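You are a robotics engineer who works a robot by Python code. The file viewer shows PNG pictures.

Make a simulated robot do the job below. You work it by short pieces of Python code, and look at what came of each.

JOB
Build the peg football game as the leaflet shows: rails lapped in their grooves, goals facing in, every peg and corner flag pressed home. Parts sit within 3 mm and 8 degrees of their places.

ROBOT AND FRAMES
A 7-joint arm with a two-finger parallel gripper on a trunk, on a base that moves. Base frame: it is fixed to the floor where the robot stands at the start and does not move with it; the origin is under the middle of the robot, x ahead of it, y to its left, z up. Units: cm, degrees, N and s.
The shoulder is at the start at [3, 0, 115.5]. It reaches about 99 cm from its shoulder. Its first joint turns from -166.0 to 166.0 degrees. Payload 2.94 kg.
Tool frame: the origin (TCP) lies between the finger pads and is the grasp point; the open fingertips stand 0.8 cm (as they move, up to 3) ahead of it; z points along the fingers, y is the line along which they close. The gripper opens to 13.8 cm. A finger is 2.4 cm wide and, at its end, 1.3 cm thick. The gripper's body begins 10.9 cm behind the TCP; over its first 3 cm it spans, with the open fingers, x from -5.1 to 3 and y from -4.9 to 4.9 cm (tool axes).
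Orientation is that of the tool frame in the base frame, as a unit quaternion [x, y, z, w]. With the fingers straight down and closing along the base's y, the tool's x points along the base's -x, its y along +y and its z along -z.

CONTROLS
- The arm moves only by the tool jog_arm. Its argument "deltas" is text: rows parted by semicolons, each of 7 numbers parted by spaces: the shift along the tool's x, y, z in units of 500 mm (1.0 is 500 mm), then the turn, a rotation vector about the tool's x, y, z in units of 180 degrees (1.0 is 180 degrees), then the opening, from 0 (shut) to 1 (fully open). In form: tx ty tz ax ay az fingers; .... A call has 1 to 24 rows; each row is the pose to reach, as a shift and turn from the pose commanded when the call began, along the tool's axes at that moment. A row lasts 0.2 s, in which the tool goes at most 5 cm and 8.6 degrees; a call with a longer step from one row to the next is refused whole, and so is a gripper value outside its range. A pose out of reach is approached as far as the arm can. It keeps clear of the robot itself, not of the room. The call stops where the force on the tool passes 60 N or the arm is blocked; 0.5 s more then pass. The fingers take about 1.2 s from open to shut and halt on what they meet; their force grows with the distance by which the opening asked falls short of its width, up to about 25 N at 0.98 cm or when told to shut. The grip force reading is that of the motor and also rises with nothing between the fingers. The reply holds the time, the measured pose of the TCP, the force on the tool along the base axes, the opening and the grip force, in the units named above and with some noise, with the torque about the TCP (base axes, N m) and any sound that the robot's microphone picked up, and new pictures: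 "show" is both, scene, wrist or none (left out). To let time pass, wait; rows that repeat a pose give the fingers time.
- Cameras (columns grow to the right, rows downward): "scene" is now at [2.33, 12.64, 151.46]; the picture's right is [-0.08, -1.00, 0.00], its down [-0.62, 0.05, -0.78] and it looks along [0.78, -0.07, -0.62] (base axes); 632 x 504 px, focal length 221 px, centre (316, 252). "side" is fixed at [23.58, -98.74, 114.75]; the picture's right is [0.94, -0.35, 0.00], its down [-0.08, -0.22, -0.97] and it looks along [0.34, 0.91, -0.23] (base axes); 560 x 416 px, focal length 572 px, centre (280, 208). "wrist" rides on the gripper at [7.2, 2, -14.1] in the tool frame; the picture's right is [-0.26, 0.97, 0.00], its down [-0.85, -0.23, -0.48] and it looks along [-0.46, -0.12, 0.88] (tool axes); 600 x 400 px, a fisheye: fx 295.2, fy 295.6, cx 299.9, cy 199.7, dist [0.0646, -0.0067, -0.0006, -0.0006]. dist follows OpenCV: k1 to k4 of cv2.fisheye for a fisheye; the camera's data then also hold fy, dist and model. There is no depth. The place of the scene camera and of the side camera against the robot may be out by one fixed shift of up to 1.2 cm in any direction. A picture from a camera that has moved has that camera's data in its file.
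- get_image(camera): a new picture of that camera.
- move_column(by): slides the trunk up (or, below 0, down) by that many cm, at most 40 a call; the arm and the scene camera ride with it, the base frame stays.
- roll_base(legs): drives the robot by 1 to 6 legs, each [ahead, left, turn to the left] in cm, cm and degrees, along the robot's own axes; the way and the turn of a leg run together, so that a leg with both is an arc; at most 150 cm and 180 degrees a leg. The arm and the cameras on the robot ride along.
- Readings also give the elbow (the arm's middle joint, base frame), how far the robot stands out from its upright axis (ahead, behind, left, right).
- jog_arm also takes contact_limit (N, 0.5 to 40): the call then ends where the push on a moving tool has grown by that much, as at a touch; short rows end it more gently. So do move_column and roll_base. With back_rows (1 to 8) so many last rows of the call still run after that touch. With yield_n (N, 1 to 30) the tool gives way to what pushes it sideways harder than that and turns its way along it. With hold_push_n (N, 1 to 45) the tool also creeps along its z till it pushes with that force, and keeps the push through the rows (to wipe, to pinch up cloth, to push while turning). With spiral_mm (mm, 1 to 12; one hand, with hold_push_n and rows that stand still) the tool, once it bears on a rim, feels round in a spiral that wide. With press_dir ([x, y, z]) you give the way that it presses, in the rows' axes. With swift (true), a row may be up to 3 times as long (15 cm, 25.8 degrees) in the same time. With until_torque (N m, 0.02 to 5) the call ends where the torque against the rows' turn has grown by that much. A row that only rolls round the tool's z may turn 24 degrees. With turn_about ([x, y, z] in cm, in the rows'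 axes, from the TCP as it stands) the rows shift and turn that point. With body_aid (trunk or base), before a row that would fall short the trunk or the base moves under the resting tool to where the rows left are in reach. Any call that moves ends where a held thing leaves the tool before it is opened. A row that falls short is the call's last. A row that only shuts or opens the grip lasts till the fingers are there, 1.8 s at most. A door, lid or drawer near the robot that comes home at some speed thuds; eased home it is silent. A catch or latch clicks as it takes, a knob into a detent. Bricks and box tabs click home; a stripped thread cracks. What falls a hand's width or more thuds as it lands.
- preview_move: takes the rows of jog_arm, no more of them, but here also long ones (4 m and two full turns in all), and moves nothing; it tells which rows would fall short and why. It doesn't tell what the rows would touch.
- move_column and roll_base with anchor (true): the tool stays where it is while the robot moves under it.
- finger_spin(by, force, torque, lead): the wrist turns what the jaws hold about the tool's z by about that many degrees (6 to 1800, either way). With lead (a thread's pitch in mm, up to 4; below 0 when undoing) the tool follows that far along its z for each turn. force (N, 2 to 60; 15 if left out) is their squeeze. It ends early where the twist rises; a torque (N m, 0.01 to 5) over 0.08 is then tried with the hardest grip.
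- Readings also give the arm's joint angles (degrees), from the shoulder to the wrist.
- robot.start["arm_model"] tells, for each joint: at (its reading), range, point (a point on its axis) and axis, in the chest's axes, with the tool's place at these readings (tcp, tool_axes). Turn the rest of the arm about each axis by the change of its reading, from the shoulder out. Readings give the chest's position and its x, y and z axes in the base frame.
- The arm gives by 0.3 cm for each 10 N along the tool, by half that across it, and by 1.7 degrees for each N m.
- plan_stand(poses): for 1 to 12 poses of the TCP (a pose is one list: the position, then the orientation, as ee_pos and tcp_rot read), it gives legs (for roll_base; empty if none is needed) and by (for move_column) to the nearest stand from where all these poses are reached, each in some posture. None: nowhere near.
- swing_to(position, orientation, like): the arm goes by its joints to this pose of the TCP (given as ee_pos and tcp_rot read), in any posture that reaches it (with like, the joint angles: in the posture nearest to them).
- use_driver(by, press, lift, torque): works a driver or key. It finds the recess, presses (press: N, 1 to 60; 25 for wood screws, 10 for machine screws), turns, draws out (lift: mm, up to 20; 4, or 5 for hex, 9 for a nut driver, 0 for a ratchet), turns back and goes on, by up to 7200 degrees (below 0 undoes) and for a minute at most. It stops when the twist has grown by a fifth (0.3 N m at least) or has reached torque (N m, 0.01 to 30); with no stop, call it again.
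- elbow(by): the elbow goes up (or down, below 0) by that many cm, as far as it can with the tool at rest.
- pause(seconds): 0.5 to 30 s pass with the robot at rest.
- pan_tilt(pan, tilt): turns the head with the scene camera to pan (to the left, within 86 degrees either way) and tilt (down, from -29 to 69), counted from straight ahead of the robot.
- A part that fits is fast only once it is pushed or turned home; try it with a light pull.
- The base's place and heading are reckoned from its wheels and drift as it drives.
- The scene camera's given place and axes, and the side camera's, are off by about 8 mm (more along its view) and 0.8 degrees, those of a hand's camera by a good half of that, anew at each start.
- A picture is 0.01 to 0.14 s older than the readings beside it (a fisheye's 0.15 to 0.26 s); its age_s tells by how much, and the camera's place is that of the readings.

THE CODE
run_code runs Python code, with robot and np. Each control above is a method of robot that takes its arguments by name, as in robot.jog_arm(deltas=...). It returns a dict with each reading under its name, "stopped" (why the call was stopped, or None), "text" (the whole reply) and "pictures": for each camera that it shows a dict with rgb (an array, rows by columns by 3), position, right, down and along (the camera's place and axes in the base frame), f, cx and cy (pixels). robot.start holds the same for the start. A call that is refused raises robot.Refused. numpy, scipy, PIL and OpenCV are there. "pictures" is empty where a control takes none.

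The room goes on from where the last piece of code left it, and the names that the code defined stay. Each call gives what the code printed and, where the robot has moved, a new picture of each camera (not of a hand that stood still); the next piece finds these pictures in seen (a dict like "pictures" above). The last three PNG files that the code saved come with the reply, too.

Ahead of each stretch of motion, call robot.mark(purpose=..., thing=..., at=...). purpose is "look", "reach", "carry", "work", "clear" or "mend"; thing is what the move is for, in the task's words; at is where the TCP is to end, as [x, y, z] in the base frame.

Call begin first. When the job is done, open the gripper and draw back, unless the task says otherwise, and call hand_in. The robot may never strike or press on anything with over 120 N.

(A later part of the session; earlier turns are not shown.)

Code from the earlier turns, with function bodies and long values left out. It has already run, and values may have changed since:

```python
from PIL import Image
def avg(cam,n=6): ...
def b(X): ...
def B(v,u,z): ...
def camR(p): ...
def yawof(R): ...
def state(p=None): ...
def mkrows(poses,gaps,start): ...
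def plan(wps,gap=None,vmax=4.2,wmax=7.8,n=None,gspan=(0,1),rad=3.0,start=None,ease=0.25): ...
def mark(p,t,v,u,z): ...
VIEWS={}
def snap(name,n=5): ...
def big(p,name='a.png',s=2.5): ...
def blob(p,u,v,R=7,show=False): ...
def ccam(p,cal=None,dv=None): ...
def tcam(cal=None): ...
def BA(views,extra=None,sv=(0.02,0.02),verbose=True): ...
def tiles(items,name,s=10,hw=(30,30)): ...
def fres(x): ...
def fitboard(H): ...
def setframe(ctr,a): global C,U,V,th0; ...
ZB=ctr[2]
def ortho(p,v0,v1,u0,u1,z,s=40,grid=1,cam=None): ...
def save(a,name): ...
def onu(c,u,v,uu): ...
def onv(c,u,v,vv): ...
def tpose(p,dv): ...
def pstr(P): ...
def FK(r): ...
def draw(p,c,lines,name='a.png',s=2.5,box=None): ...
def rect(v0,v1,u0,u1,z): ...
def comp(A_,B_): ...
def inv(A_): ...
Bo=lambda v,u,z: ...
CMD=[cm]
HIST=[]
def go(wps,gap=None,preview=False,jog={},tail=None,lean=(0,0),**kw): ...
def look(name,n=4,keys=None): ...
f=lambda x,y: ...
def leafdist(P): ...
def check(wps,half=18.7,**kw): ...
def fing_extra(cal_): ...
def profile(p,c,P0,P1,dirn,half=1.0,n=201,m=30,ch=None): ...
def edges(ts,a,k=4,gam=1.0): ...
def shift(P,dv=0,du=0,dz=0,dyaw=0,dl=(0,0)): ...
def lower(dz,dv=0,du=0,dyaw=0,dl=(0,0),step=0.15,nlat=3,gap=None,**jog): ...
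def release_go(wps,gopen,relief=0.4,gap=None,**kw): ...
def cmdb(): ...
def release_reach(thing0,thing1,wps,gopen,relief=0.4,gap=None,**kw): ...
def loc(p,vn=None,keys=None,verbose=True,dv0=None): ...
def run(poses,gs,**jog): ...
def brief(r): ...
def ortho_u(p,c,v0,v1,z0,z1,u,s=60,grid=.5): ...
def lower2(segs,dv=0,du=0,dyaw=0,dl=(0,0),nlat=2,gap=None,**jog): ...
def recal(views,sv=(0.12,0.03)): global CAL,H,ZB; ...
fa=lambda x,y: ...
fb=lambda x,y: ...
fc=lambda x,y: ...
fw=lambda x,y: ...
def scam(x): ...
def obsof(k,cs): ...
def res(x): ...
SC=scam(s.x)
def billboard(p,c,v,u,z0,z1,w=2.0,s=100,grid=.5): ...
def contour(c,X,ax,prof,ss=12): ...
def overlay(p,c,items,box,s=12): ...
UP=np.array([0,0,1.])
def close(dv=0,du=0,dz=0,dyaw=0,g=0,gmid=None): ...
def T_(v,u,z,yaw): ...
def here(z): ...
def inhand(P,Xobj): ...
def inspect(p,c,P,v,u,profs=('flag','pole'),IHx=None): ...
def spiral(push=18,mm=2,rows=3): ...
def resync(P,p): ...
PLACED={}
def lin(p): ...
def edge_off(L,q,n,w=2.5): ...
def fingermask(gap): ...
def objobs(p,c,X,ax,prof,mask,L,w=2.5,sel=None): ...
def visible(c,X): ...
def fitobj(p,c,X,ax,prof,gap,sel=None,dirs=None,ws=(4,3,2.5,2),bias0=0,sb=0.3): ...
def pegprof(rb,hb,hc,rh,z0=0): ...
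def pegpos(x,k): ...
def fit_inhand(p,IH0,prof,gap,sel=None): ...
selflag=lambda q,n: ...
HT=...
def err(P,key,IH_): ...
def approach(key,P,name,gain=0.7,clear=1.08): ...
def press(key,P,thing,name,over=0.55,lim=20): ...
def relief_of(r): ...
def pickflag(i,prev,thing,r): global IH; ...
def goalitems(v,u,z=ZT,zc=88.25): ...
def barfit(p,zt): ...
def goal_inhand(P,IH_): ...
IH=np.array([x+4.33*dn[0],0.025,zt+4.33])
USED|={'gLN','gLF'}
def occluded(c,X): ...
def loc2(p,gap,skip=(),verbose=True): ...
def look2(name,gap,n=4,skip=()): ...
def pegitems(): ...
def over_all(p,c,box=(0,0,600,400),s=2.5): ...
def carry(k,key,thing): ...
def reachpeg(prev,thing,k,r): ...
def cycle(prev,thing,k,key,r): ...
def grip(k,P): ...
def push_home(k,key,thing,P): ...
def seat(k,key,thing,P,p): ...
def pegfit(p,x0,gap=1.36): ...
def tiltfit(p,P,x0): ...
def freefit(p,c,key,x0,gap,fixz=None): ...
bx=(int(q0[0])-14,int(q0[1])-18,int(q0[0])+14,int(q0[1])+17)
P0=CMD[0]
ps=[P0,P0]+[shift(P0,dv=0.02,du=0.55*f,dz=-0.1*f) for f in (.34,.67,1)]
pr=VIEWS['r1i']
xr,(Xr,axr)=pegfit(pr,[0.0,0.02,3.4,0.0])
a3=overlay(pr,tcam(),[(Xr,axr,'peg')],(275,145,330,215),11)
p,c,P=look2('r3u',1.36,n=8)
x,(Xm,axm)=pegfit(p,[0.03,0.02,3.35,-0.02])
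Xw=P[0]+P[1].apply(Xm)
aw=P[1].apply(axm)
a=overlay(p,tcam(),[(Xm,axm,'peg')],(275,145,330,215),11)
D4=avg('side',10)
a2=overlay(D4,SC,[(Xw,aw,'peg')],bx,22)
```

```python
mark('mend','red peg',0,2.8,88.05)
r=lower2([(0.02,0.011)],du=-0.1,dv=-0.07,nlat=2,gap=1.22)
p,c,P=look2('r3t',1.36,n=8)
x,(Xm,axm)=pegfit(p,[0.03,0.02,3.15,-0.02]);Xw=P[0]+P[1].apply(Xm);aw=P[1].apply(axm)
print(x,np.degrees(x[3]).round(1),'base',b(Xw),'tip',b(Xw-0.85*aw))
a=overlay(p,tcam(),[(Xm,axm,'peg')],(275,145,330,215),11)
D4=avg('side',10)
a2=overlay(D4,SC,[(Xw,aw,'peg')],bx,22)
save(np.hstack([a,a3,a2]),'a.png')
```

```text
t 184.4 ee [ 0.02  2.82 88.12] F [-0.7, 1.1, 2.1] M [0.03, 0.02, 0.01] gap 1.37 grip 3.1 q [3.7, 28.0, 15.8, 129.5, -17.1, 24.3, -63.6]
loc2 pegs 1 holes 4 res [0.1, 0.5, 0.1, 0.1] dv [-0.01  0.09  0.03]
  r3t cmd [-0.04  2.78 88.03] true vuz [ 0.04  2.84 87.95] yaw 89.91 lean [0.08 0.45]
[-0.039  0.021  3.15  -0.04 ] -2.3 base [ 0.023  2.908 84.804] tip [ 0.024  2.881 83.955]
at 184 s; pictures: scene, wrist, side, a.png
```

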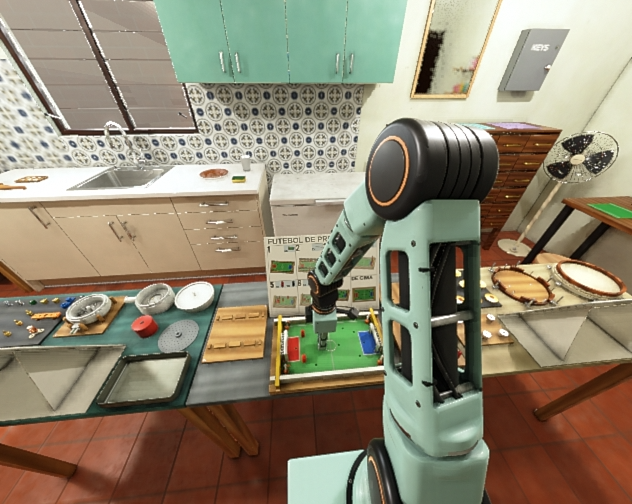

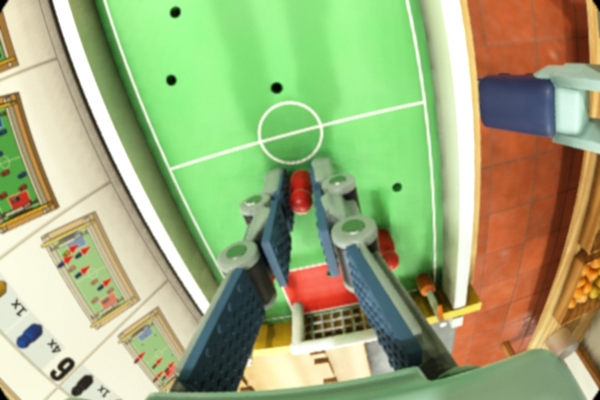

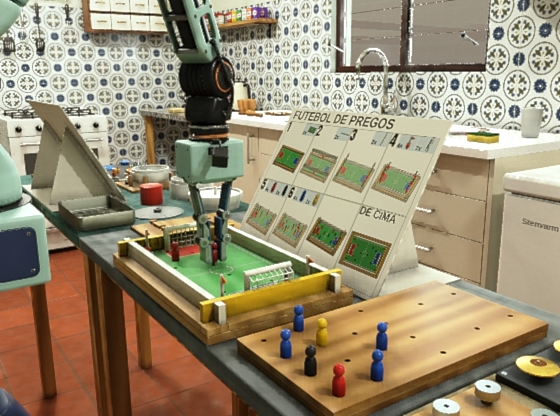

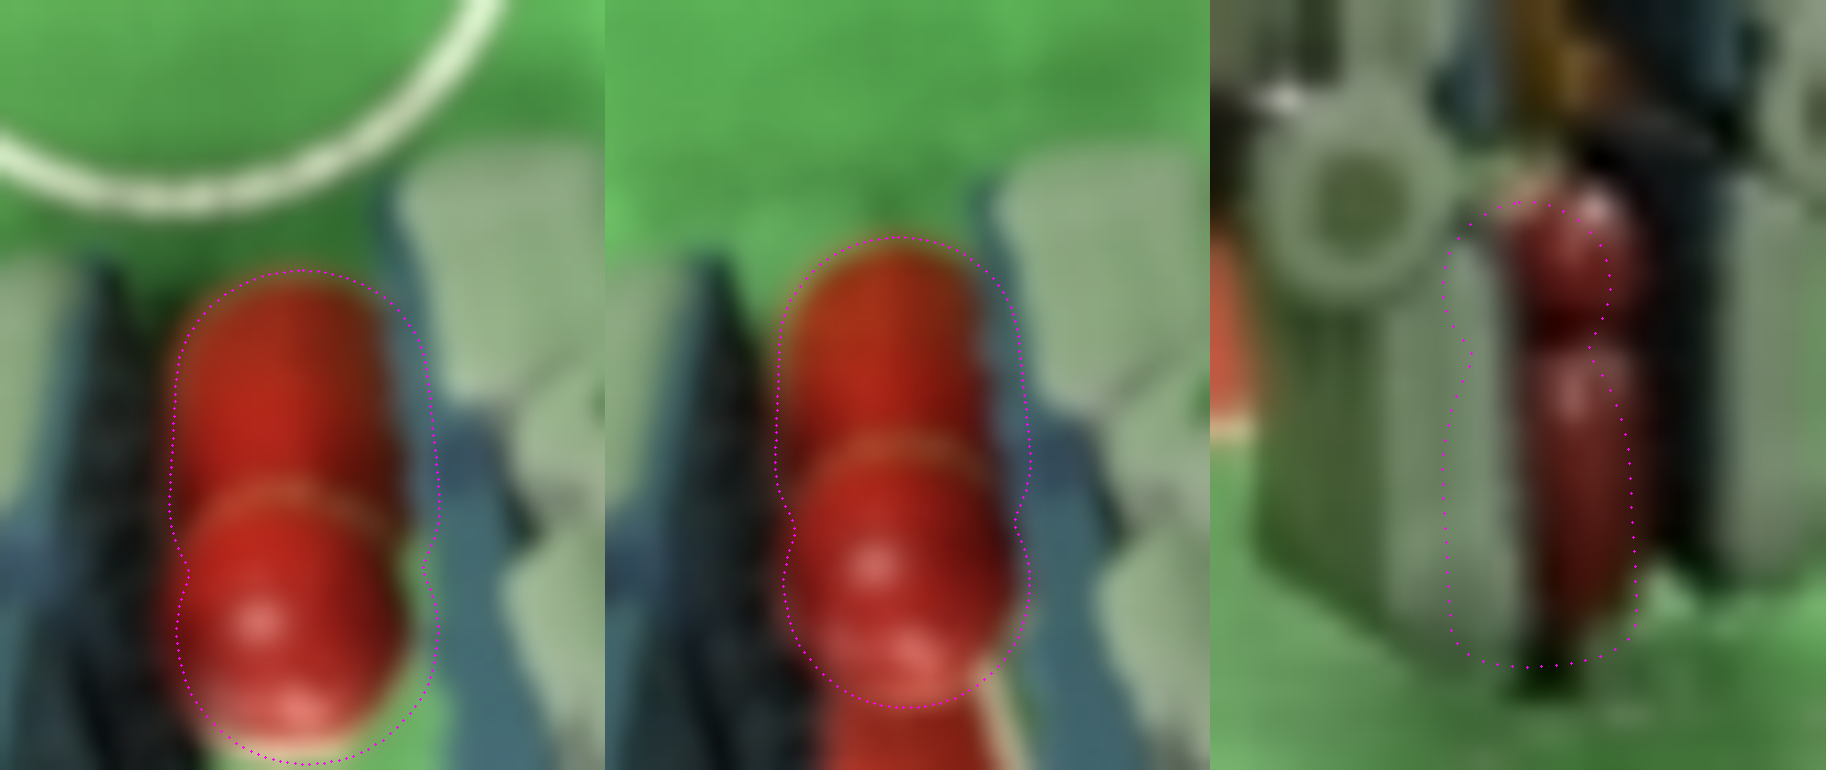

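```python
mark('work','red peg',0,2.8,87.4)
r=run([shift(CMD[0],dv=-0.03,du=-0.03)],[0])
r=lower2([(-1.1,0.14)],du=-0.02,nlat=2,gap=0,contact_limit=20)
p,c,P=look2('r3s',1.4,n=8)
x,(Xm,axm)=pegfit(p,[0.03,0.02,3.1,-0.02]);Xw=P[0]+P[1].apply(Xm);aw=P[1].apply(axm)
print(x,np.degrees(x[3]).round(1),'base',b(Xw),'tip',b(Xw-0.85*aw))
a=overlay(p,tcam(),[(Xm,axm,'peg')],(275,145,330,215),11)
D4=avg('side',10)
a2=overlay(D4,SC,[(B(0,2.8,ZB),UP,'peg')],bx,22)
save(np.hstack([a,a3,a2]),'a.png')
```

```text
t 185.0 ee [ 0.01  2.78 88.09] F [-1.6, 1.9, 3.0] M [0.07, 0.01, 0.0] gap 1.37 grip 24.3 q [4.1, 28.0, 15.9, 129.5, -17.0, 24.2, -63.9]
t 186.8 ee [-0.02  2.88 87.27] F [-1.8, 2.1, 12.2] M [0.06, 0.05, -0.02] gap 1.37 grip 23.2 q [2.9, 29.1, 14.9, 129.5, -17.9, 23.1, -62.8]
  >> heard: snap
loc2 pegs 1 holes 4 res [0.1, 0.2, 0.0, 0.0] dv [-0.16 -0.   -0.  ]
  r3s cmd [-0.07  2.73 86.93] true vuz [ 0.    2.79 87.25] yaw 89.89 lean [0.21 0.32]
[ 0.098  0.06   3.097 -0.04 ] -2.3 base [-0.044  2.711 84.155] tip [-0.041  2.681 83.306]
at 187 s; pictures: scene, wrist, side, a.png
```

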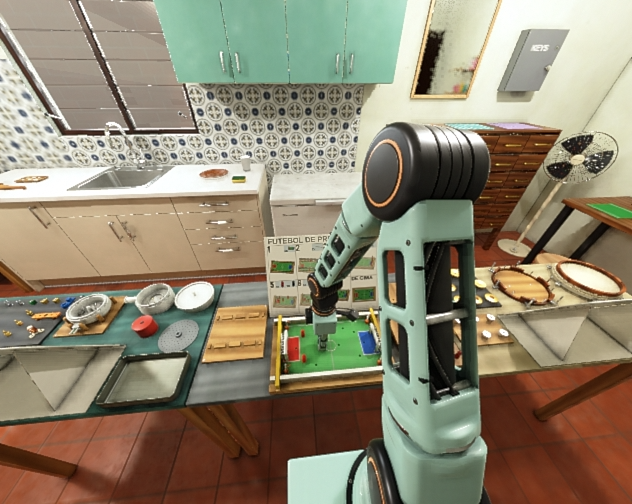

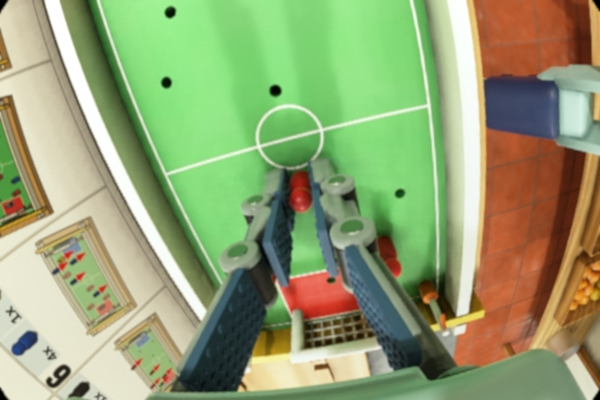

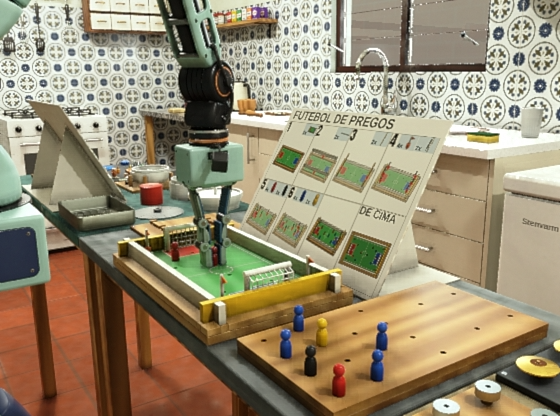

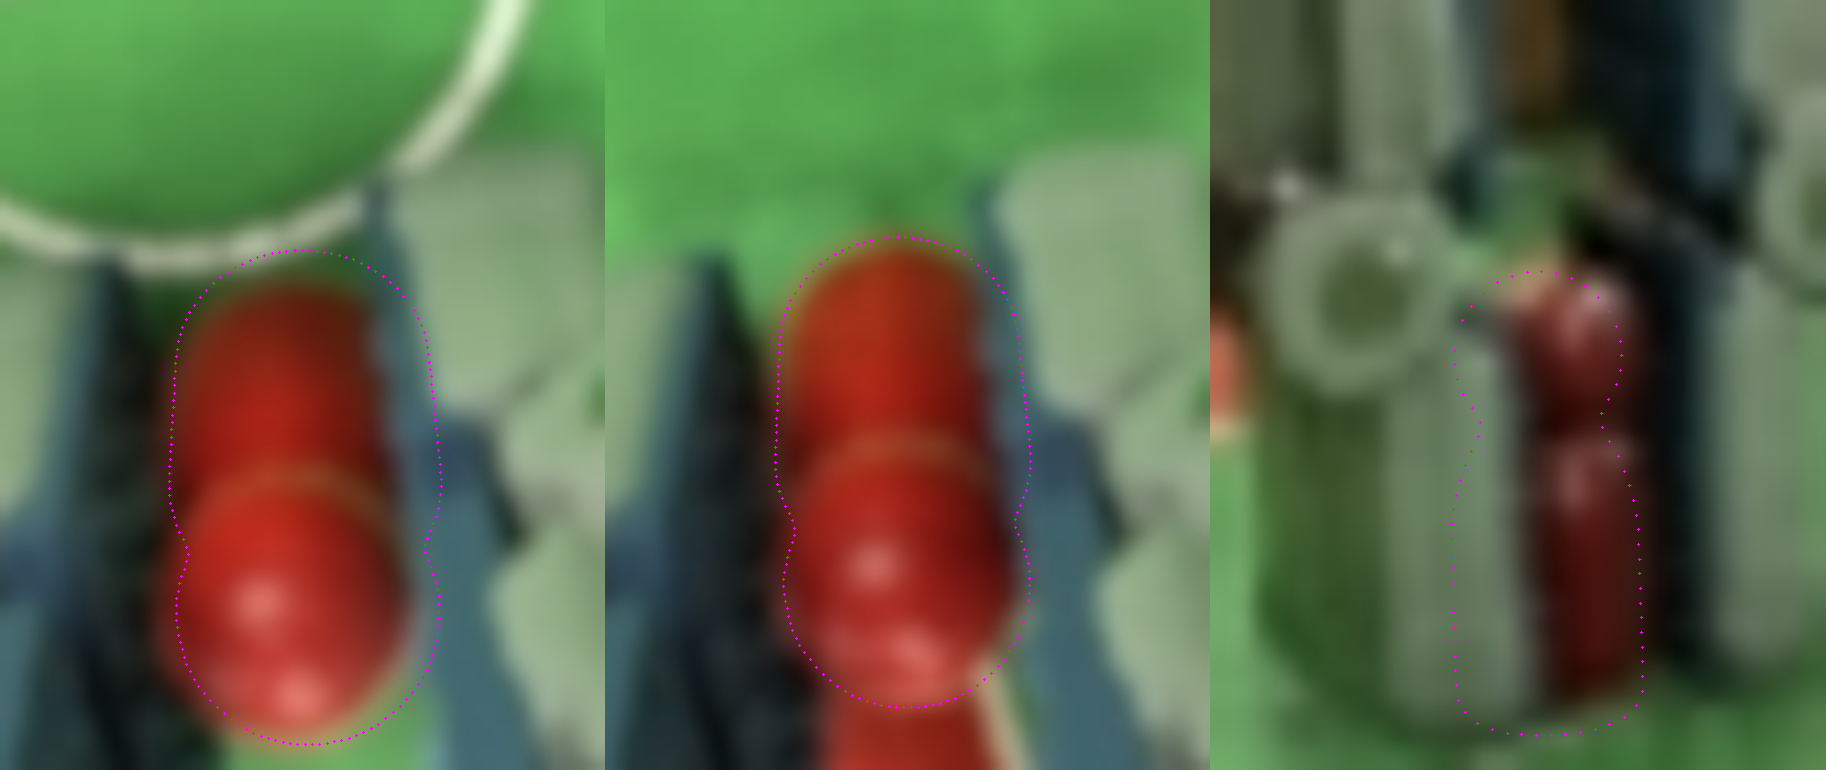

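```python
PLACED['mL']='r3';RL=r
prev=None
for h in HIST:
    cm=b(h[1][0]);tr=b(h[2][0]);L_=h[3]
    d=cm-prev if prev is not None else np.zeros(3);prev=cm
    print('%-7s'%h[0],'cmd',np.round(cm,2),'dcmd',np.round(d,2),'t-c',np.round(tr-cm,2),'ee-c',np.round(b(L_['ee_pos'])-cm,2),'F',L_['wrist_force'],'q',L_['joint angles'])
```

```text
-0.4] q [-11.3, 33.2, -30.4, 114.3, 26.5, 39.2, 54.5]
f3i     cmd [  7.17 -14.11  91.24] dcmd [-0.03 -0.01 -0.31] t-c [-0.    0.04 -0.05] ee-c [ 0.12  0.13 -0.06] F [-0.2, 0.3, -0.5] q [-11.2, 33.5, -30.0, 114.6, 26.8, 38.6, 54.3]
f3j     cmd [  7.17 -14.18  89.69] dcmd [ 0.   -0.08 -1.55] t-c [ 0.07 -0.02  0.42] ee-c [0.18 0.14 0.51] F [-2.1, 0.9, 14.9] q [-10.1, 35.1, -29.1, 114.1, 27.8, 37.7, 53.4]
f4a     cmd [  8.38 -39.17  89.85] dcmd [  1.21 -24.99   0.16] t-c [-0.05 -0.   -0.15] ee-c [ 0.05  0.09 -0.04] F [0.0, 0.2, 0.3] q [19.4, 49.6, -29.6, 86.7, 29.3, 51.5, 31.4]
f4g     cmd [  8.41 -39.17  90.  ] dcmd [0.03 0.   0.15] t-c [-0.09 -0.   -0.15] ee-c [ 0.14  0.13 -0.14] F [0.2, 0.4, 0.3] q [19.3, 49.5, -29.7, 86.7, 29.3, 51.6, 31.9]
f4h     cmd [ -7.2 -14.1  91.5] dcmd [-15.61  25.07   1.5 ] t-c [ 0.08 -0.03 -0.17] ee-c [ 0.2   0.01 -0.01] F [-1.1, -0.4, 0.0] q [-10.2, 17.9, -32.2, 140.3, 22.7, 26.0, 49.2]
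f4i     cmd [ -7.23 -14.1   91.35] dcmd [-0.03  0.   -0.15] t-c [ 0.13 -0.02 -0.01] ee-c [ 0.05 -0.03 -0.08] F [0.1, 0.1, 0.0] q [-9.7, 18.2, -31.9, 140.4, 23.1, 25.7, 48.6]
f4j     cmd [ -7.38 -14.09  89.69] dcmd [-0.15  0.   -1.66] t-c [ 0.1  -0.03  0.42] ee-c [ 0.27 -0.06  0.37] F [-0.1, 0.0, 17.7] q [-7.2, 20.2, -29.2, 140.9, 26.3, 23.2, 45.7]
G2a     cmd [ 20.35 -37.2   88.85] dcmd [ 27.73 -23.11  -0.84] t-c [ 0.1  -0.08 -0.25] ee-c [ 0.11  0.07 -0.26] F [0.5, -0.7, 0.0] q [17.7, 63.9, -28.5, 58.2, 28.8, 64.1, 45.8]
G2g     cmd [ 20.2  -37.07  89.2 ] dcmd [-0.15  0.13  0.35] t-c [ 0.12 -0.08 -0.28] ee-c [ 0.27  0.12 -0.18] F [0.2, 0.7, -0.4] q [17.5, 63.3, -28.6, 58.9, 28.7, 64.0, 45.7]
G2h     cmd [ -0.   -14.1   90.75] dcmd [-20.2   22.97   1.55] t-c [-0.04  0.14  0.02] ee-c [ 0.15  0.23 -0.14] F [0.3, 0.5, -0.4] q [24.0, 23.9, 9.0, 128.0, -6.9, 28.6, -99.2]
G2i     cmd [  0.05 -14.19  90.33] dcmd [ 0.05 -0.09 -0.42] t-c [ 0.05  0.13 -0.16] ee-c [ 0.08  0.12 -0.1 ] F [-0.5, -0.1, 0.0] q [22.5, 24.4, 8.0, 128.0, -8.4, 28.0, -97.8]
G2j     cmd [ -0.02 -14.17  88.76] dcmd [-0.07  0.02 -1.57] t-c [0.09 0.07 0.46] ee-c [0.2  0.03 0.48] F [-2.6, 2.8, 15.4] q [22.4, 25.9, 7.8, 127.9, -8.8, 26.6, -97.6]
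G1a     cmd [ 20.3 -27.6  89.1] dcmd [ 20.32 -13.43   0.34] t-c [0.01 0.   0.02] ee-c [ 0.04  0.06 -0.01] F [-0.4, -0.9, 0.2] q [27.3, 52.8, 7.1, 74.4, -6.9, 53.1, -108.3]
G1g     cmd [ 20.33 -27.66  89.  ] dcmd [ 0.03 -0.06 -0.1 ] t-c [-0.01  0.04 -0.06] ee-c [0.02 0.2  0.11] F [0.7, 0.0, 0.4] q [27.3, 52.9, 7.1, 74.2, -7.0, 53.1, -108.7]
G1h     cmd [-0.   14.1  90.85] dcmd [-20.33  41.76   1.85] t-c [ 0.05  0.04 -0.2 ] ee-c [ 0.1   0.07 -0.29] F [-0.6, 0.5, -0.9] q [-11.9, 27.7, 16.9, 122.3, -14.6, 31.6, -49.9]
G1i     cmd [-0.03 14.13 90.55] dcmd [-0.03  0.03 -0.3 ] t-c [ 0.11  0.06 -0.06] ee-c [ 0.07  0.07 -0.14] F [0.1, 0.1, 0.2] q [-11.9, 27.8, 16.9, 122.5, -14.9, 31.3, -50.1]
G1j     cmd [-0.11 14.13 88.69] dcmd [-0.08  0.   -1.86] t-c [0.13 0.06 0.68] ee-c [0.08 0.09 0.77] F [1.3, -0.7, 18.1] q [-12.6, 29.4, 16.3, 122.4, -15.7, 29.8, -49.4]
r4a     cmd [  3.18 -29.56  87.45] dcmd [  3.29 -43.69  -1.24] t-c [ 0.01 -0.12 -0.23] ee-c [ 0.14 -0.08 -0.18] F [0.0, 0.0, -0.2] q [41.5, 37.9, 9.5, 109.3, -9.8, 33.6, -115.6]
r4g     cmd [  3.18 -29.47  87.63] dcmd [-0.01  0.09  0.18] t-c [ 0.03 -0.1  -0.29] ee-c [ 0.16 -0.02 -0.22] F [0.1, 0.3, 0.3] q [41.4, 37.6, 9.6, 109.5, -9.7, 33.7, -115.5]
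r4h     cmd [ 4.21  8.8  89.17] dcmd [ 1.03 38.28  1.55] t-c [ 0.03 -0.04  0.19] ee-c [0.07 0.03 0.04] F [0.1, -0.3, 0.3] q [-5.7, 31.1, 13.6, 119.0, -13.0, 31.0, -61.3]
r4i     cmd [ 4.2   8.8  88.68] dcmd [-0.  -0.  -0.5] t-c [0.18 0.   0.03] ee-c [ 0.09  0.14 -0.08] F [-1.4, -0.8, -1.0] q [-5.9, 31.9, 13.4, 118.8, -13.2, 30.5, -61.1]
r4j     cmd [ 4.07  8.75 87.11] dcmd [-0.14 -0.05 -1.57] t-c [0.15 0.01 0.53] ee-c [0.13 0.03 0.66] F [-1.4, -0.3, 12.6] q [-6.5, 33.1, 12.8, 119.1, -14.0, 28.6, -60.4]
r1a     cmd [ -7.21 -24.75  87.52] dcmd [-11.28 -33.5    0.41] t-c [ 0.   -0.13 -0.01] ee-c [ 0.13 -0.08 -0.  ] F [-0.6, -0.4, 1.1] q [43.5, 26.8, 7.9, 131.8, -8.7, 21.7, -118.0]
r1g     cmd [ -7.22 -24.64  87.41] dcmd [-0.01  0.11 -0.11] t-c [-0.05 -0.07 -0.05] ee-c [ 0.09 -0.02  0.01] F [0.7, 0.7, 0.2] q [43.3, 27.0, 7.7, 132.1, -8.8, 21.2, -117.7]
r1h     cmd [-4.21  8.8  89.19] dcmd [ 3.02 33.44  1.78] t-c [ 0.11 -0.07  0.05] ee-c [ 0.1   0.08 -0.1 ] F [0.0, 0.0, 0.3] q [-5.2, 24.3, 18.3, 133.9, -18.6, 23.7, -50.4]
r1i     cmd [-4.3   8.87 88.84] dcmd [-0.09  0.06 -0.35] t-c [ 0.07 -0.08 -0.  ] ee-c [ 0.13 -0.15 -0.09] F [0.2, 0.1, -0.1] q [-5.6, 24.7, 17.9, 134.0, -19.0, 23.1, -50.1]
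r1j     cmd [-4.33  8.92 87.17] dcmd [-0.03  0.05 -1.67] t-c [ 0.1  -0.06  0.39] ee-c [0.23 0.02 0.4 ] F [-1.0, -0.4, 14.0] q [-7.3, 26.7, 16.2, 134.0, -20.5, 21.0, -48.4]
r3a     cmd [ -2.02 -34.36  87.57] dcmd [  2.3  -43.29   0.4 ] t-c [ 0.13 -0.07 -0.24] ee-c [ 0.16 -0.05 -0.3 ] F [0.4, 0.1, 0.3] q [50.3, 37.0, 9.7, 111.6, -10.2, 32.3, -123.4]
r3g     cmd [ -2.14 -34.32  87.69] dcmd [-0.12  0.04  0.12] t-c [ 0.11  0.05 -0.4 ] ee-c [ 0.09  0.09 -0.26] F [0.2, -0.6, 0.7] q [50.3, 36.5, 9.8, 112.2, -10.2, 32.2, -123.3]
r3h     cmd [-0.    2.8  89.12] dcmd [ 2.14 37.12  1.43] t-c [-0.02 -0.37 -0.23] ee-c [ 0.07 -0.19 -0.28] F [-0.4, 0.2, 0.8] q [4.6, 26.5, 16.2, 129.7, -16.3, 25.3, -64.8]
r3i     cmd [ 0.01  2.94 88.97] dcmd [ 0.01  0.14 -0.15] t-c [-0.04 -0.33 -0.16] ee-c [ 0.12 -0.27 -0.01] F [-0.2, -0.8, 0.3] q [4.3, 26.5, 16.2, 129.8, -16.3, 25.3, -64.5]
r3j     cmd [ 0.05  3.15 87.22] dcmd [ 0.04  0.21 -1.76] t-c [ 0.06 -0.19  0.5 ] ee-c [ 0.17 -0.14  0.37] F [0.8, -2.5, 13.6] q [2.4, 28.5, 14.8, 129.5, -17.6, 23.4, -62.7]
r3k     cmd [-0.06  2.77 88.32] dcmd [-0.11 -0.38  1.1 ] t-c [ 0.16  0.19 -0.15] ee-c [0.16 0.06 0.01] F [0.2, 1.0, -1.0] q [3.7, 27.4, 15.8, 129.6, -16.9, 24.4, -63.8]
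r3l     cmd [-0.18  2.57 88.07] dcmd [-0.12 -0.2  -0.25] t-c [0.06 0.01 0.05] ee-c [-0.04  0.03 -0.03] F [0.5, 0.3, 0.2] q [3.9, 27.5, 15.6, 130.1, -17.1, 23.9, -63.9]
r3m     cmd [-0.06  2.61 87.92] dcmd [ 0.12  0.04 -0.15] t-c [-0.   -0.06  0.03] ee-c [ 0.05  0.02 -0.03] F [0.1, 0.4, -0.4] q [3.5, 28.0, 15.4, 129.8, -17.2, 23.8, -63.6]
r3n     cmd [-0.01  2.91 87.42] dcmd [ 0.05  0.3  -0.5 ] t-c [ 0.02 -0.25  0.03] ee-c [ 0.08 -0.21  0.03] F [0.1, -6.7, 3.8] q [2.6, 28.7, 14.7, 129.5, -17.8, 23.6, -62.7]
r3o     cmd [-0.01  3.03 87.45] dcmd [-0.    0.12  0.03] t-c [ 0.04 -0.1  -0.07] ee-c [-0.03  0.06  0.02] F [-0.8, -1.3, 1.4] q [2.4, 28.9, 14.8, 129.4, -17.7, 23.5, -62.5]
r3p     cmd [-0.01  3.19 87.48] dcmd [-0.    0.16  0.03] t-c [ 0.   -0.06 -0.15] ee-c [ 0.04  0.22 -0.12] F [-0.2, -1.3, -0.5] q [2.2, 28.9, 14.9, 129.4, -17.6, 23.5, -62.3]
r3z     cmd [-0.01  3.19 87.48] dcmd [0. 0. 0.] t-c [ 0.   -0.06 -0.15] ee-c [ 0.04  0.22 -0.12] F [-0.2, -1.3, -0.5] q [2.2, 28.9, 14.9, 129.4, -17.6, 23.5, -62.3]
r3y     cmd [-0.01  2.97 87.48] dcmd [ 0.   -0.22  0.  ] t-c [ 0.02  0.11 -0.13] ee-c [ 0.1   0.07 -0.09] F [-1.2, 0.3, 0.5] q [2.8, 28.8, 15.1, 129.5, -17.5, 23.3, -62.9]
r3x     cmd [-0.01  2.85 87.48] dcmd [ 0.   -0.12  0.  ] t-c [ 0.   -0.05 -0.17] ee-c [ 0.01 -0.03 -0.16] F [0.2, -0.4, 0.6] q [3.0, 28.8, 15.0, 129.6, -17.6, 23.2, -63.0]
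r3w     cmd [ 0.01  2.5  88.48] dcmd [ 0.02 -0.35  1.  ] t-c [-0.03 -0.04 -0.17] ee-c [-0.09  0.03 -0.1 ] F [-0.4, -0.5, 0.1] q [4.5, 27.3, 16.0, 129.8, -16.8, 24.6, -64.3]
r3v     cmd [ 0.03  3.05 88.38] dcmd [ 0.02  0.55 -0.1 ] t-c [-0.05 -0.03 -0.08] ee-c [ 0.04  0.09 -0.02] F [-0.5, 0.1, 1.1] q [3.5, 27.5, 16.0, 129.4, -16.8, 25.0, -63.4]
r3u     cmd [ 0.03  2.88 88.01] dcmd [ 0.   -0.17 -0.37] t-c [0.04 0.03 0.04] ee-c [0.09 0.02 0.05] F [-0.7, -0.1, 2.5] q [3.5, 28.0, 15.8, 129.4, -17.0, 24.5, -63.4]
r3t     cmd [-0.04  2.78 88.03] dcmd [-0.07 -0.1   0.02] t-c [ 0.08  0.07 -0.07] ee-c [0.06 0.04 0.09] F [-0.7, 1.1, 2.1] q [3.7, 28.0, 15.8, 129.5, -17.1, 24.3, -63.6]
r3s     cmd [-0.07  2.73 86.93] dcmd [-0.03 -0.05 -1.1 ] t-c [0.07 0.07 0.32] ee-c [0.05 0.15 0.34] F [-1.8, 2.1, 12.2] q [2.9, 29.1, 14.9, 129.5, -17.9, 23.1, -62.8]
at 187 s; pictures: none, as the robot has not moved
```

```python
MEAN=np.array([0.07,-0.01])
def carry(k,key,thing):
    v,u=HT[key];zh=ZB+IH[2]+1.5
    v+=IH[1]-MEAN[0];u+=IH[0]-MEAN[1]     # at yaw 90 tool x = -u, tool y = -v
    mark('carry',thing,v,u,zh)
    r=go([here(94.7),T_(v,u,94.6,90),T_(v,u,zh,90)],vmax=4.1,rad=2.0)
    USED.add(key)
    p,c,P=look2(k+'h',1.4);X,n_,e_=fit_inhand(p,IH,'peg',1.36);print('  fit',X,n_,round(e_,2),'err',err(P,key,IH))
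    return r,p,c,P
def aimd(P,key,rho=0.45):
    e=err(P,key,IH);tc=(b(P[0])-b(CMD[0][0]))[:2];return e,e[:2]+rho*(tc-MEAN)
def hover(k,key,P,p):
    X,n_,e_=fit_inhand(p,IH,'peg',1.36)
    if abs(X[0]+0.055-IH[0])<0.2 and n_>25 and e_<0.3: IH[0]=(IH[0]+2*(X[0]+0.055))/3
    for i,zt in enumerate((1.18,1.03)):
        e,d=aimd(P,key);print('  e',e,'d',d)
        if i and np.hypot(*e[:2])<0.13 and np.hypot(*d)<0.11: break
        lower2([(-max(e[2]-zt,0.1),0.2)],dv=d[0],du=d[1])
        p,c,P=look2(k+'i',1.4)
    return p,c,P
def start_pin(k,key,thing,P):
    e,d=aimd(P,key,0.3);print('  e',e,'d',d)
    assert np.hypot(*e[:2])<0.16 and np.hypot(*d)<0.13
    mark('work',thing,*HT[key],b(P[0])[2]-e[2])
    r=lower2([(-0.14,0.0701),(-(e[2]-0.14-0.43),0.16)],dv=d[0],du=d[1],nlat=2,contact_limit=12)
    p,c,P=look2(k+'s',1.4);print('  err',err(P,key,IH),'fit',fit_inhand(p,IH,'peg',1.36)[0])
    return r,p,c,P
print(b(CMD[0][0]+CMD[0][1].apply([1,0,0]))-b(CMD[0][0]),b(CMD[0][0]+CMD[0][1].apply([0,1,0]))-b(CMD[0][0]))
r,p,c,P=reachpeg('red peg','red peg','r2',RL)
r,p,c,P=grip('r2',P)
```

```text
[ 0. -1.  0.] [-1. -0.  0.]
t 187.9 ee [-0.01  2.79 87.3 ] F [0.3, 0.4, 0.9] M [-0.04, -0.03, 0.01] gap 2.18 grip 0.2 q [3.0, 28.9, 14.9, 129.6, -17.9, 23.1, -62.8]
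t 191.5 ee [ -7.08 -39.17  87.38] F [-0.4, 1.1, -0.1] M [-0.01, 0.0, 0.03] gap 2.59 grip 0.1 q [60.0, 36.8, 10.8, 112.1, -11.6, 32.3, -131.0]
loc2 pegs 6 holes 3 res [0.4, 0.2, 0.1] dv [-0.11 -0.01  0.13]
  r2a cmd [ -7.22 -39.17  87.57] true vuz [ -7.13 -39.17  87.35] yaw 89.89 lean [0.08 0.35]
  seen [0.   0.02] 158 0.23
t 192.2 ee [ -7.13 -39.18  87.47] F [-0.2, 0.4, 0.7] M [0.01, -0.01, 0.0] gap 1.4 grip 24.8 q [60.1, 36.4, 10.8, 112.3, -11.6, 32.4, -131.1]
loc2 pegs 4 holes 3 res [0.4, 0.1, 0.1] dv [-0.24 -0.02 -0.03]
  r2g cmd [ -7.3  -39.18  87.67] true vuz [ -7.25 -39.15  87.42] yaw 89.84 lean [0.14 0.26]
  IH [ 0.033 -0.021  3.497] fit [-0.095  0.071  3.497] 45 0.24
at 192 s; pictures: scene, wrist, side
```

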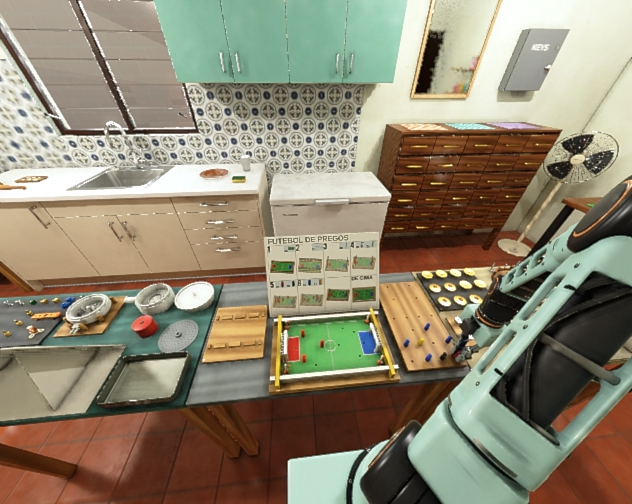

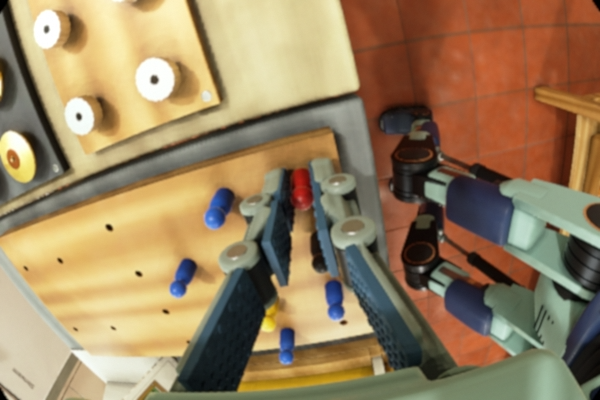

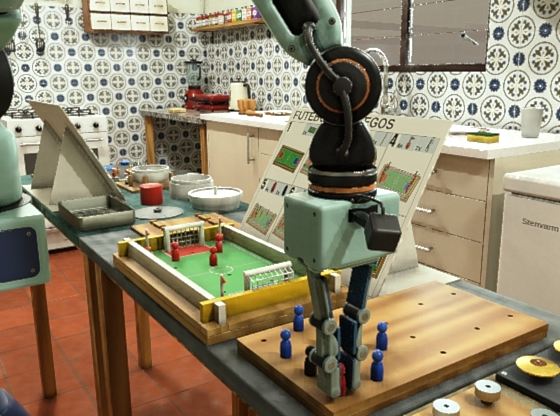

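```python
r,p,c,P=carry('r2','fR','red peg')
assert not r['stopped'] and 1.25<r['finger_gap']<1.5
p,c,P=hover('r2','fR',P,p)
r,p,c,P=start_pin('r2','fR','red peg',P)
inspect(p,c,P,*HT['fR'],profs=('peg',))
```

```text
t 195.5 ee [ 5.86 -5.09 89.12] F [-0.7, 0.9, 0.0] M [0.01, -0.02, -0.01] gap 1.4 grip 25.0 q [15.6, 31.3, 16.2, 119.7, -15.9, 30.9, -77.5]
loc2 pegs 2 holes 5 res [0.2, 0.1, 0.1, 0.3, 0.1] dv [-0.01  0.03  0.12]
  r2h cmd [ 5.76 -5.16 89.3 ] true vuz [ 5.96 -5.01 89.26] yaw 89.85 lean [0.08 0.34]
  fit [-0.075  0.006  3.497] 43 0.08 err [-0.134 -0.185  1.459]
  e [-0.134 -0.221  1.459] d [-0.076 -0.147]
t 196.2 ee [ 5.68 -5.14 88.9 ] F [0.3, -0.1, 0.3] M [0.0, -0.01, 0.02] gap 1.4 grip 25.2 q [15.8, 31.4, 16.1, 119.9, -16.0, 30.5, -77.7]
loc2 pegs 2 holes 5 res [0.3, 0.0, 0.0, 0.3, 0.1] dv [-0.07  0.13  0.04]
  r2i cmd [ 5.68 -5.31 89.02] true vuz [ 5.82 -5.19 88.92] yaw 89.93 lean [0.14 0.34]
  e [-0.002 -0.036  1.117] d [0.029 0.021]
  e [-0.002 -0.036  1.117] d [0.018 0.002]
t 197.8 ee [ 5.77 -5.16 88.4 ] F [-0.1, -0.3, 3.8] M [-0.01, 0.01, -0.01] gap 1.4 grip 25.2 q [15.5, 32.1, 15.8, 119.8, -16.3, 29.9, -77.3]
loc2 pegs 2 holes 5 res [0.2, 0.1, 0.1, 0.3, 0.1] dv [-0.12 -0.01  0.02]
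  r2s cmd [ 5.7  -5.31 88.33] true vuz [ 5.79 -5.22 88.38] yaw 89.92 lean [0.21 0.39]
  err [ 0.027 -0.009  0.577] fit [-0.095  0.035  3.497]
at 198 s; pictures: scene, wrist, side, b.png
```

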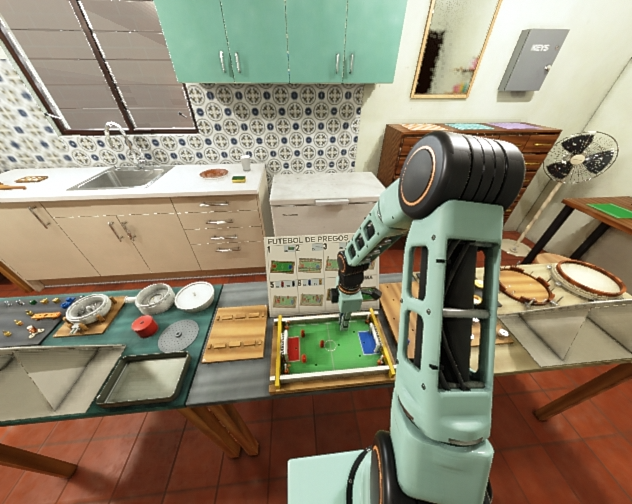

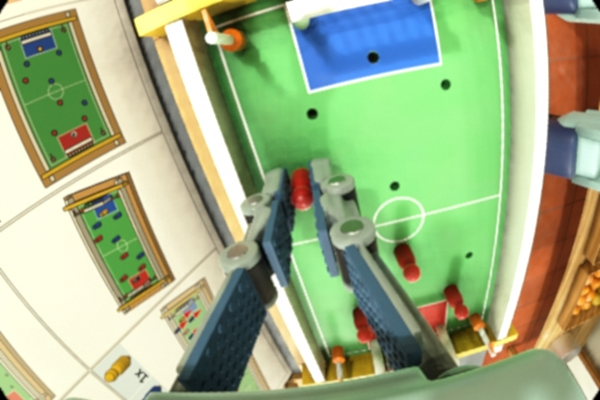

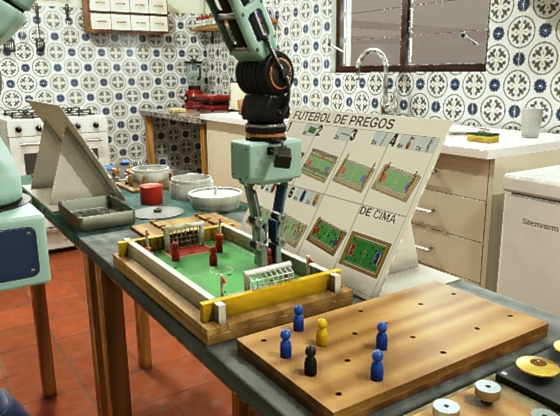

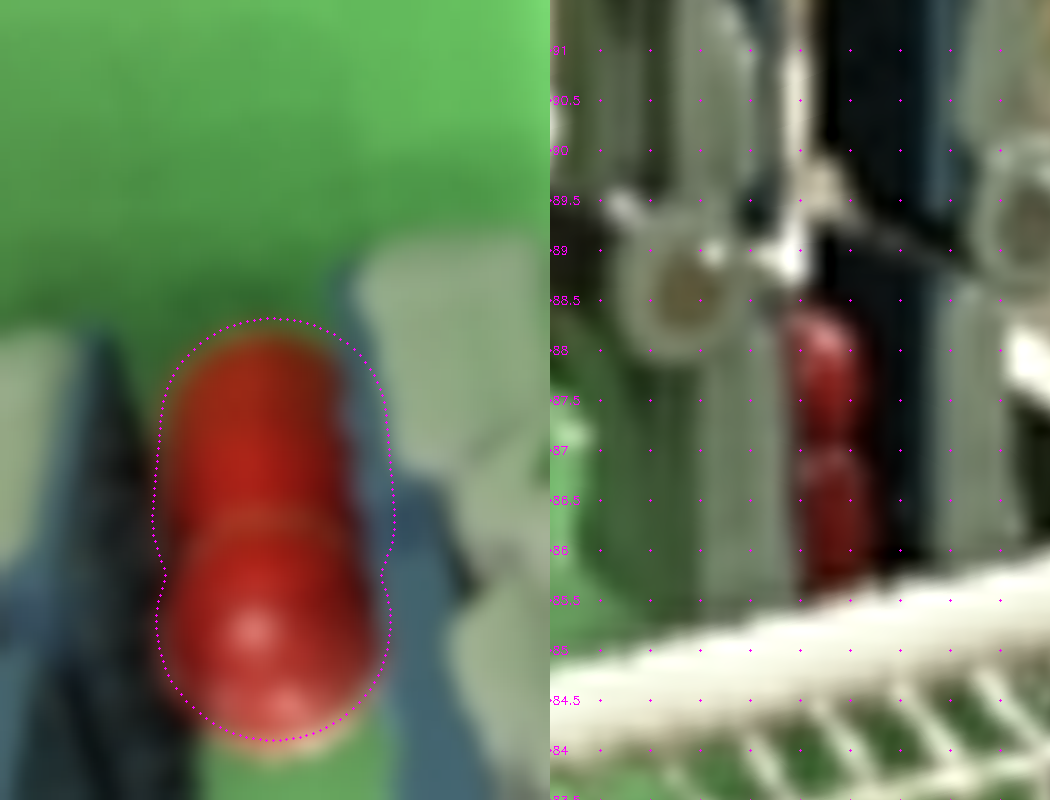

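```python
def finish(k,key,thing,P,r):
    e=err(P,key,IH);F=r['wrist_force'][2]
    assert e[2]<0.7 and np.hypot(*e[:2])<0.16 and F<9
    dz=e[2]+0.52-max(F,0)/33
    r=lower2([(-dz,0.17)],dv=0.4*e[0],du=0.4*e[1],nlat=3,contact_limit=20)
    p,c,P=look2(k+'j',1.4);e=err(P,key,IH);print('  err',e,'fit',fit_inhand(p,IH,'peg',1.36)[0])
    ok='snap' in r['text'] and e[2]<0.12
    print('HOME' if ok else 'CHECK')
    if ok: PLACED[key]=k
    inspect(p,c,P,*HT[key],profs=('peg',))
    return r,ok,P
def cycle(prev,thing,k,key,r):
    r,p,c,P=reachpeg(prev,thing,k,r)
    r,p,c,P=grip(k,P)
    r,p,c,P=carry(k,key,thing)
    assert not r['stopped'] and 1.25<r['finger_gap']<1.5
    p,c,P=hover(k,key,P,p)
    r,p,c,P=start_pin(k,key,thing,P)
    return finish(k,key,thing,P,r)
r,ok,P=finish('r2','fR','red peg',P,r)
```

```text
t 199.4 ee [ 5.78 -5.09 87.75] F [-1.2, 0.2, 13.2] M [-0.01, 0.03, 0.02] gap 1.4 grip 25.0 q [15.1, 33.1, 15.4, 119.7, -16.7, 29.0, -77.0]
  >> heard: snap
loc2 pegs 2 holes 5 res [0.2, 0.1, 0.1, 0.3, 0.1] dv [-0.1   0.06  0.07]
  r2j cmd [ 5.71 -5.31 87.35] true vuz [ 5.8  -5.23 87.68] yaw 89.87 lean [0.31 0.39]
  err [ 0.012  0.003 -0.124] fit [-0.095  0.032  3.497]
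HOME
at 199 s; pictures: scene, wrist, side, b.png
```

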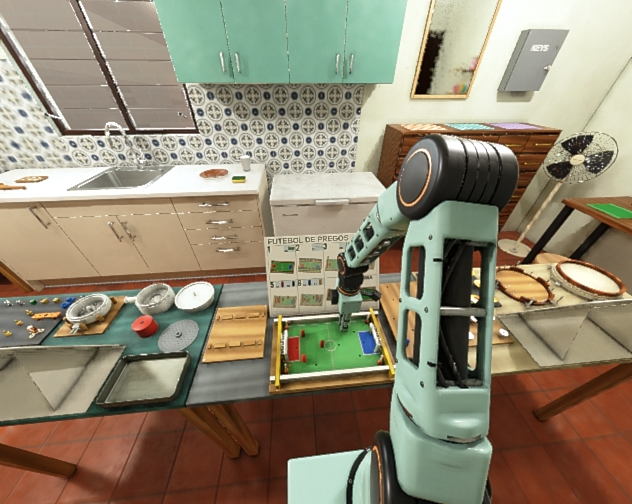

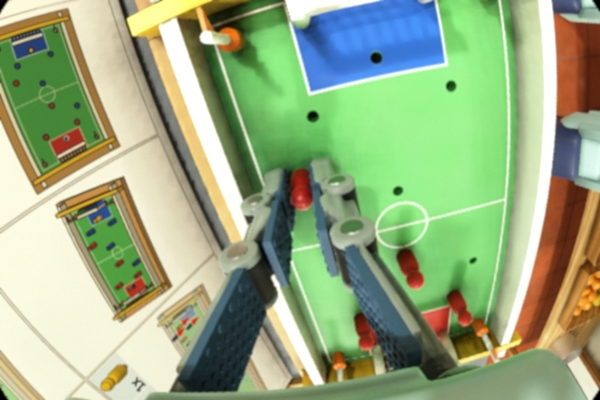

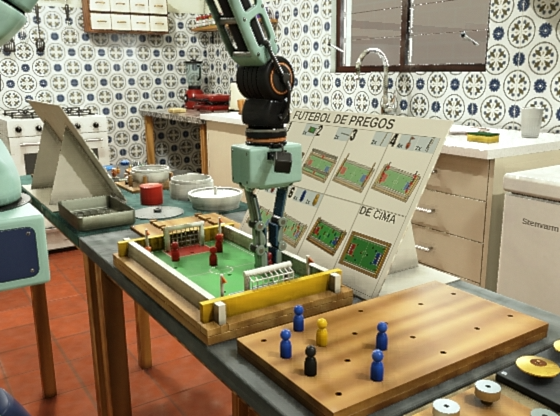

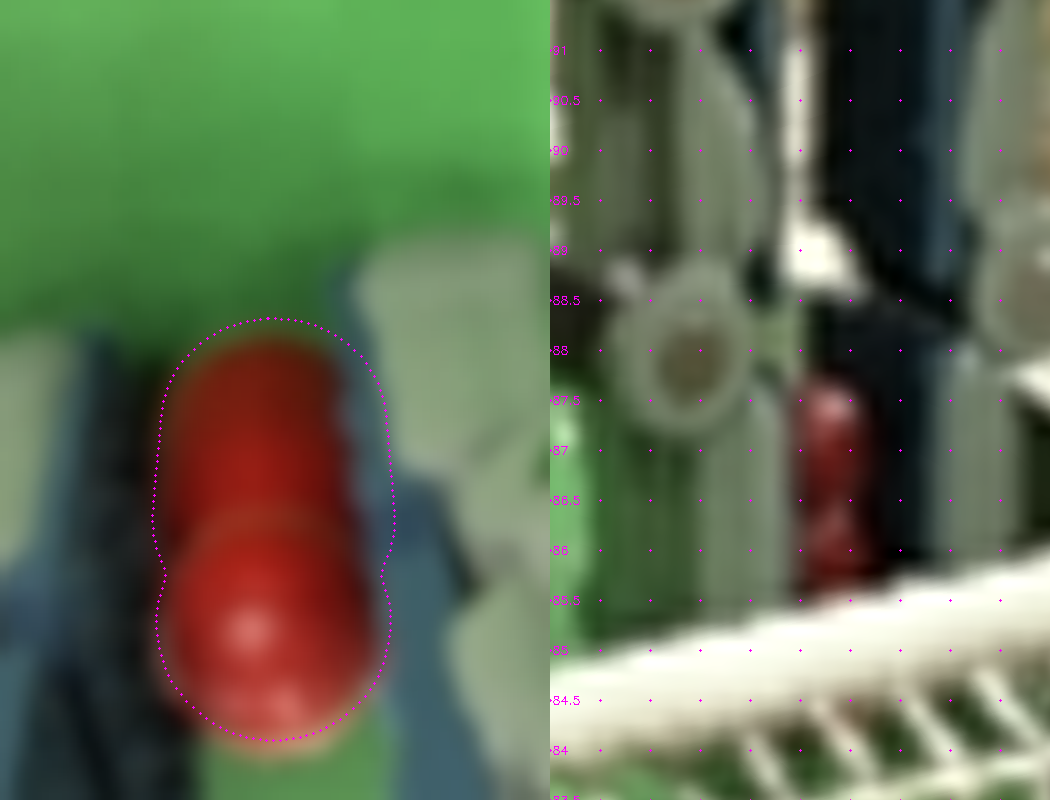

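```python
pp=avg('wrist',10)
a=Image.fromarray(pp['rgb'][0:330,0:190]).resize((190*4,330*4),Image.BICUBIC)
save(np.array(a),'a.png')
r,p,c,P=reachpeg('red peg','black peg','k',r)
r,p,c,P=grip('k',P)
```

```text
t 200.1 ee [ 5.88 -5.08 87.68] F [0.2, 0.0, -0.8] M [-0.01, 0.0, -0.01] gap 2.14 grip 0.1 q [15.1, 33.1, 15.3, 119.8, -16.8, 28.9, -76.8]
t 203.2 ee [ -6.76 -34.24  87.32] F [-0.5, 0.0, 0.5] M [0.0, -0.03, -0.02] gap 2.55 grip 0.0 q [56.3, 33.3, 11.3, 119.2, -12.7, 28.8, -125.1]
loc2 pegs 4 holes 6 res [0.1, 0.2, 0.1, 0.4, 0.3, 0.1] dv [-0.06 -0.03 -0.05]
  ka cmd [ -7.22 -34.36  87.57] true vuz [ -6.92 -34.33  87.25] yaw 89.86 lean [0.03 0.27]
  seen [-0.01 -0.  ] 128 0.11
t 204.5 ee [ -7.06 -34.31  87.49] F [-0.7, 0.6, -0.8] M [0.0, 0.0, 0.0] gap 1.42 grip 24.6 q [56.8, 32.8, 11.5, 119.5, -12.6, 29.0, -125.5]
loc2 pegs 3 holes 7 res [0.1, 0.1, 0.1, 0.3, 0.2, 0.1, 0.1] dv [-0.22  0.05 -0.06]
  kg cmd [ -7.51 -34.41  87.77] true vuz [ -7.25 -34.4   87.5 ] yaw 89.90 lean [0.   0.26]
  IH [-0.029 -0.024  3.579] fit [-0.057 -0.009  3.579] 35 0.27
at 205 s; pictures: scene, wrist, side, a.png
```

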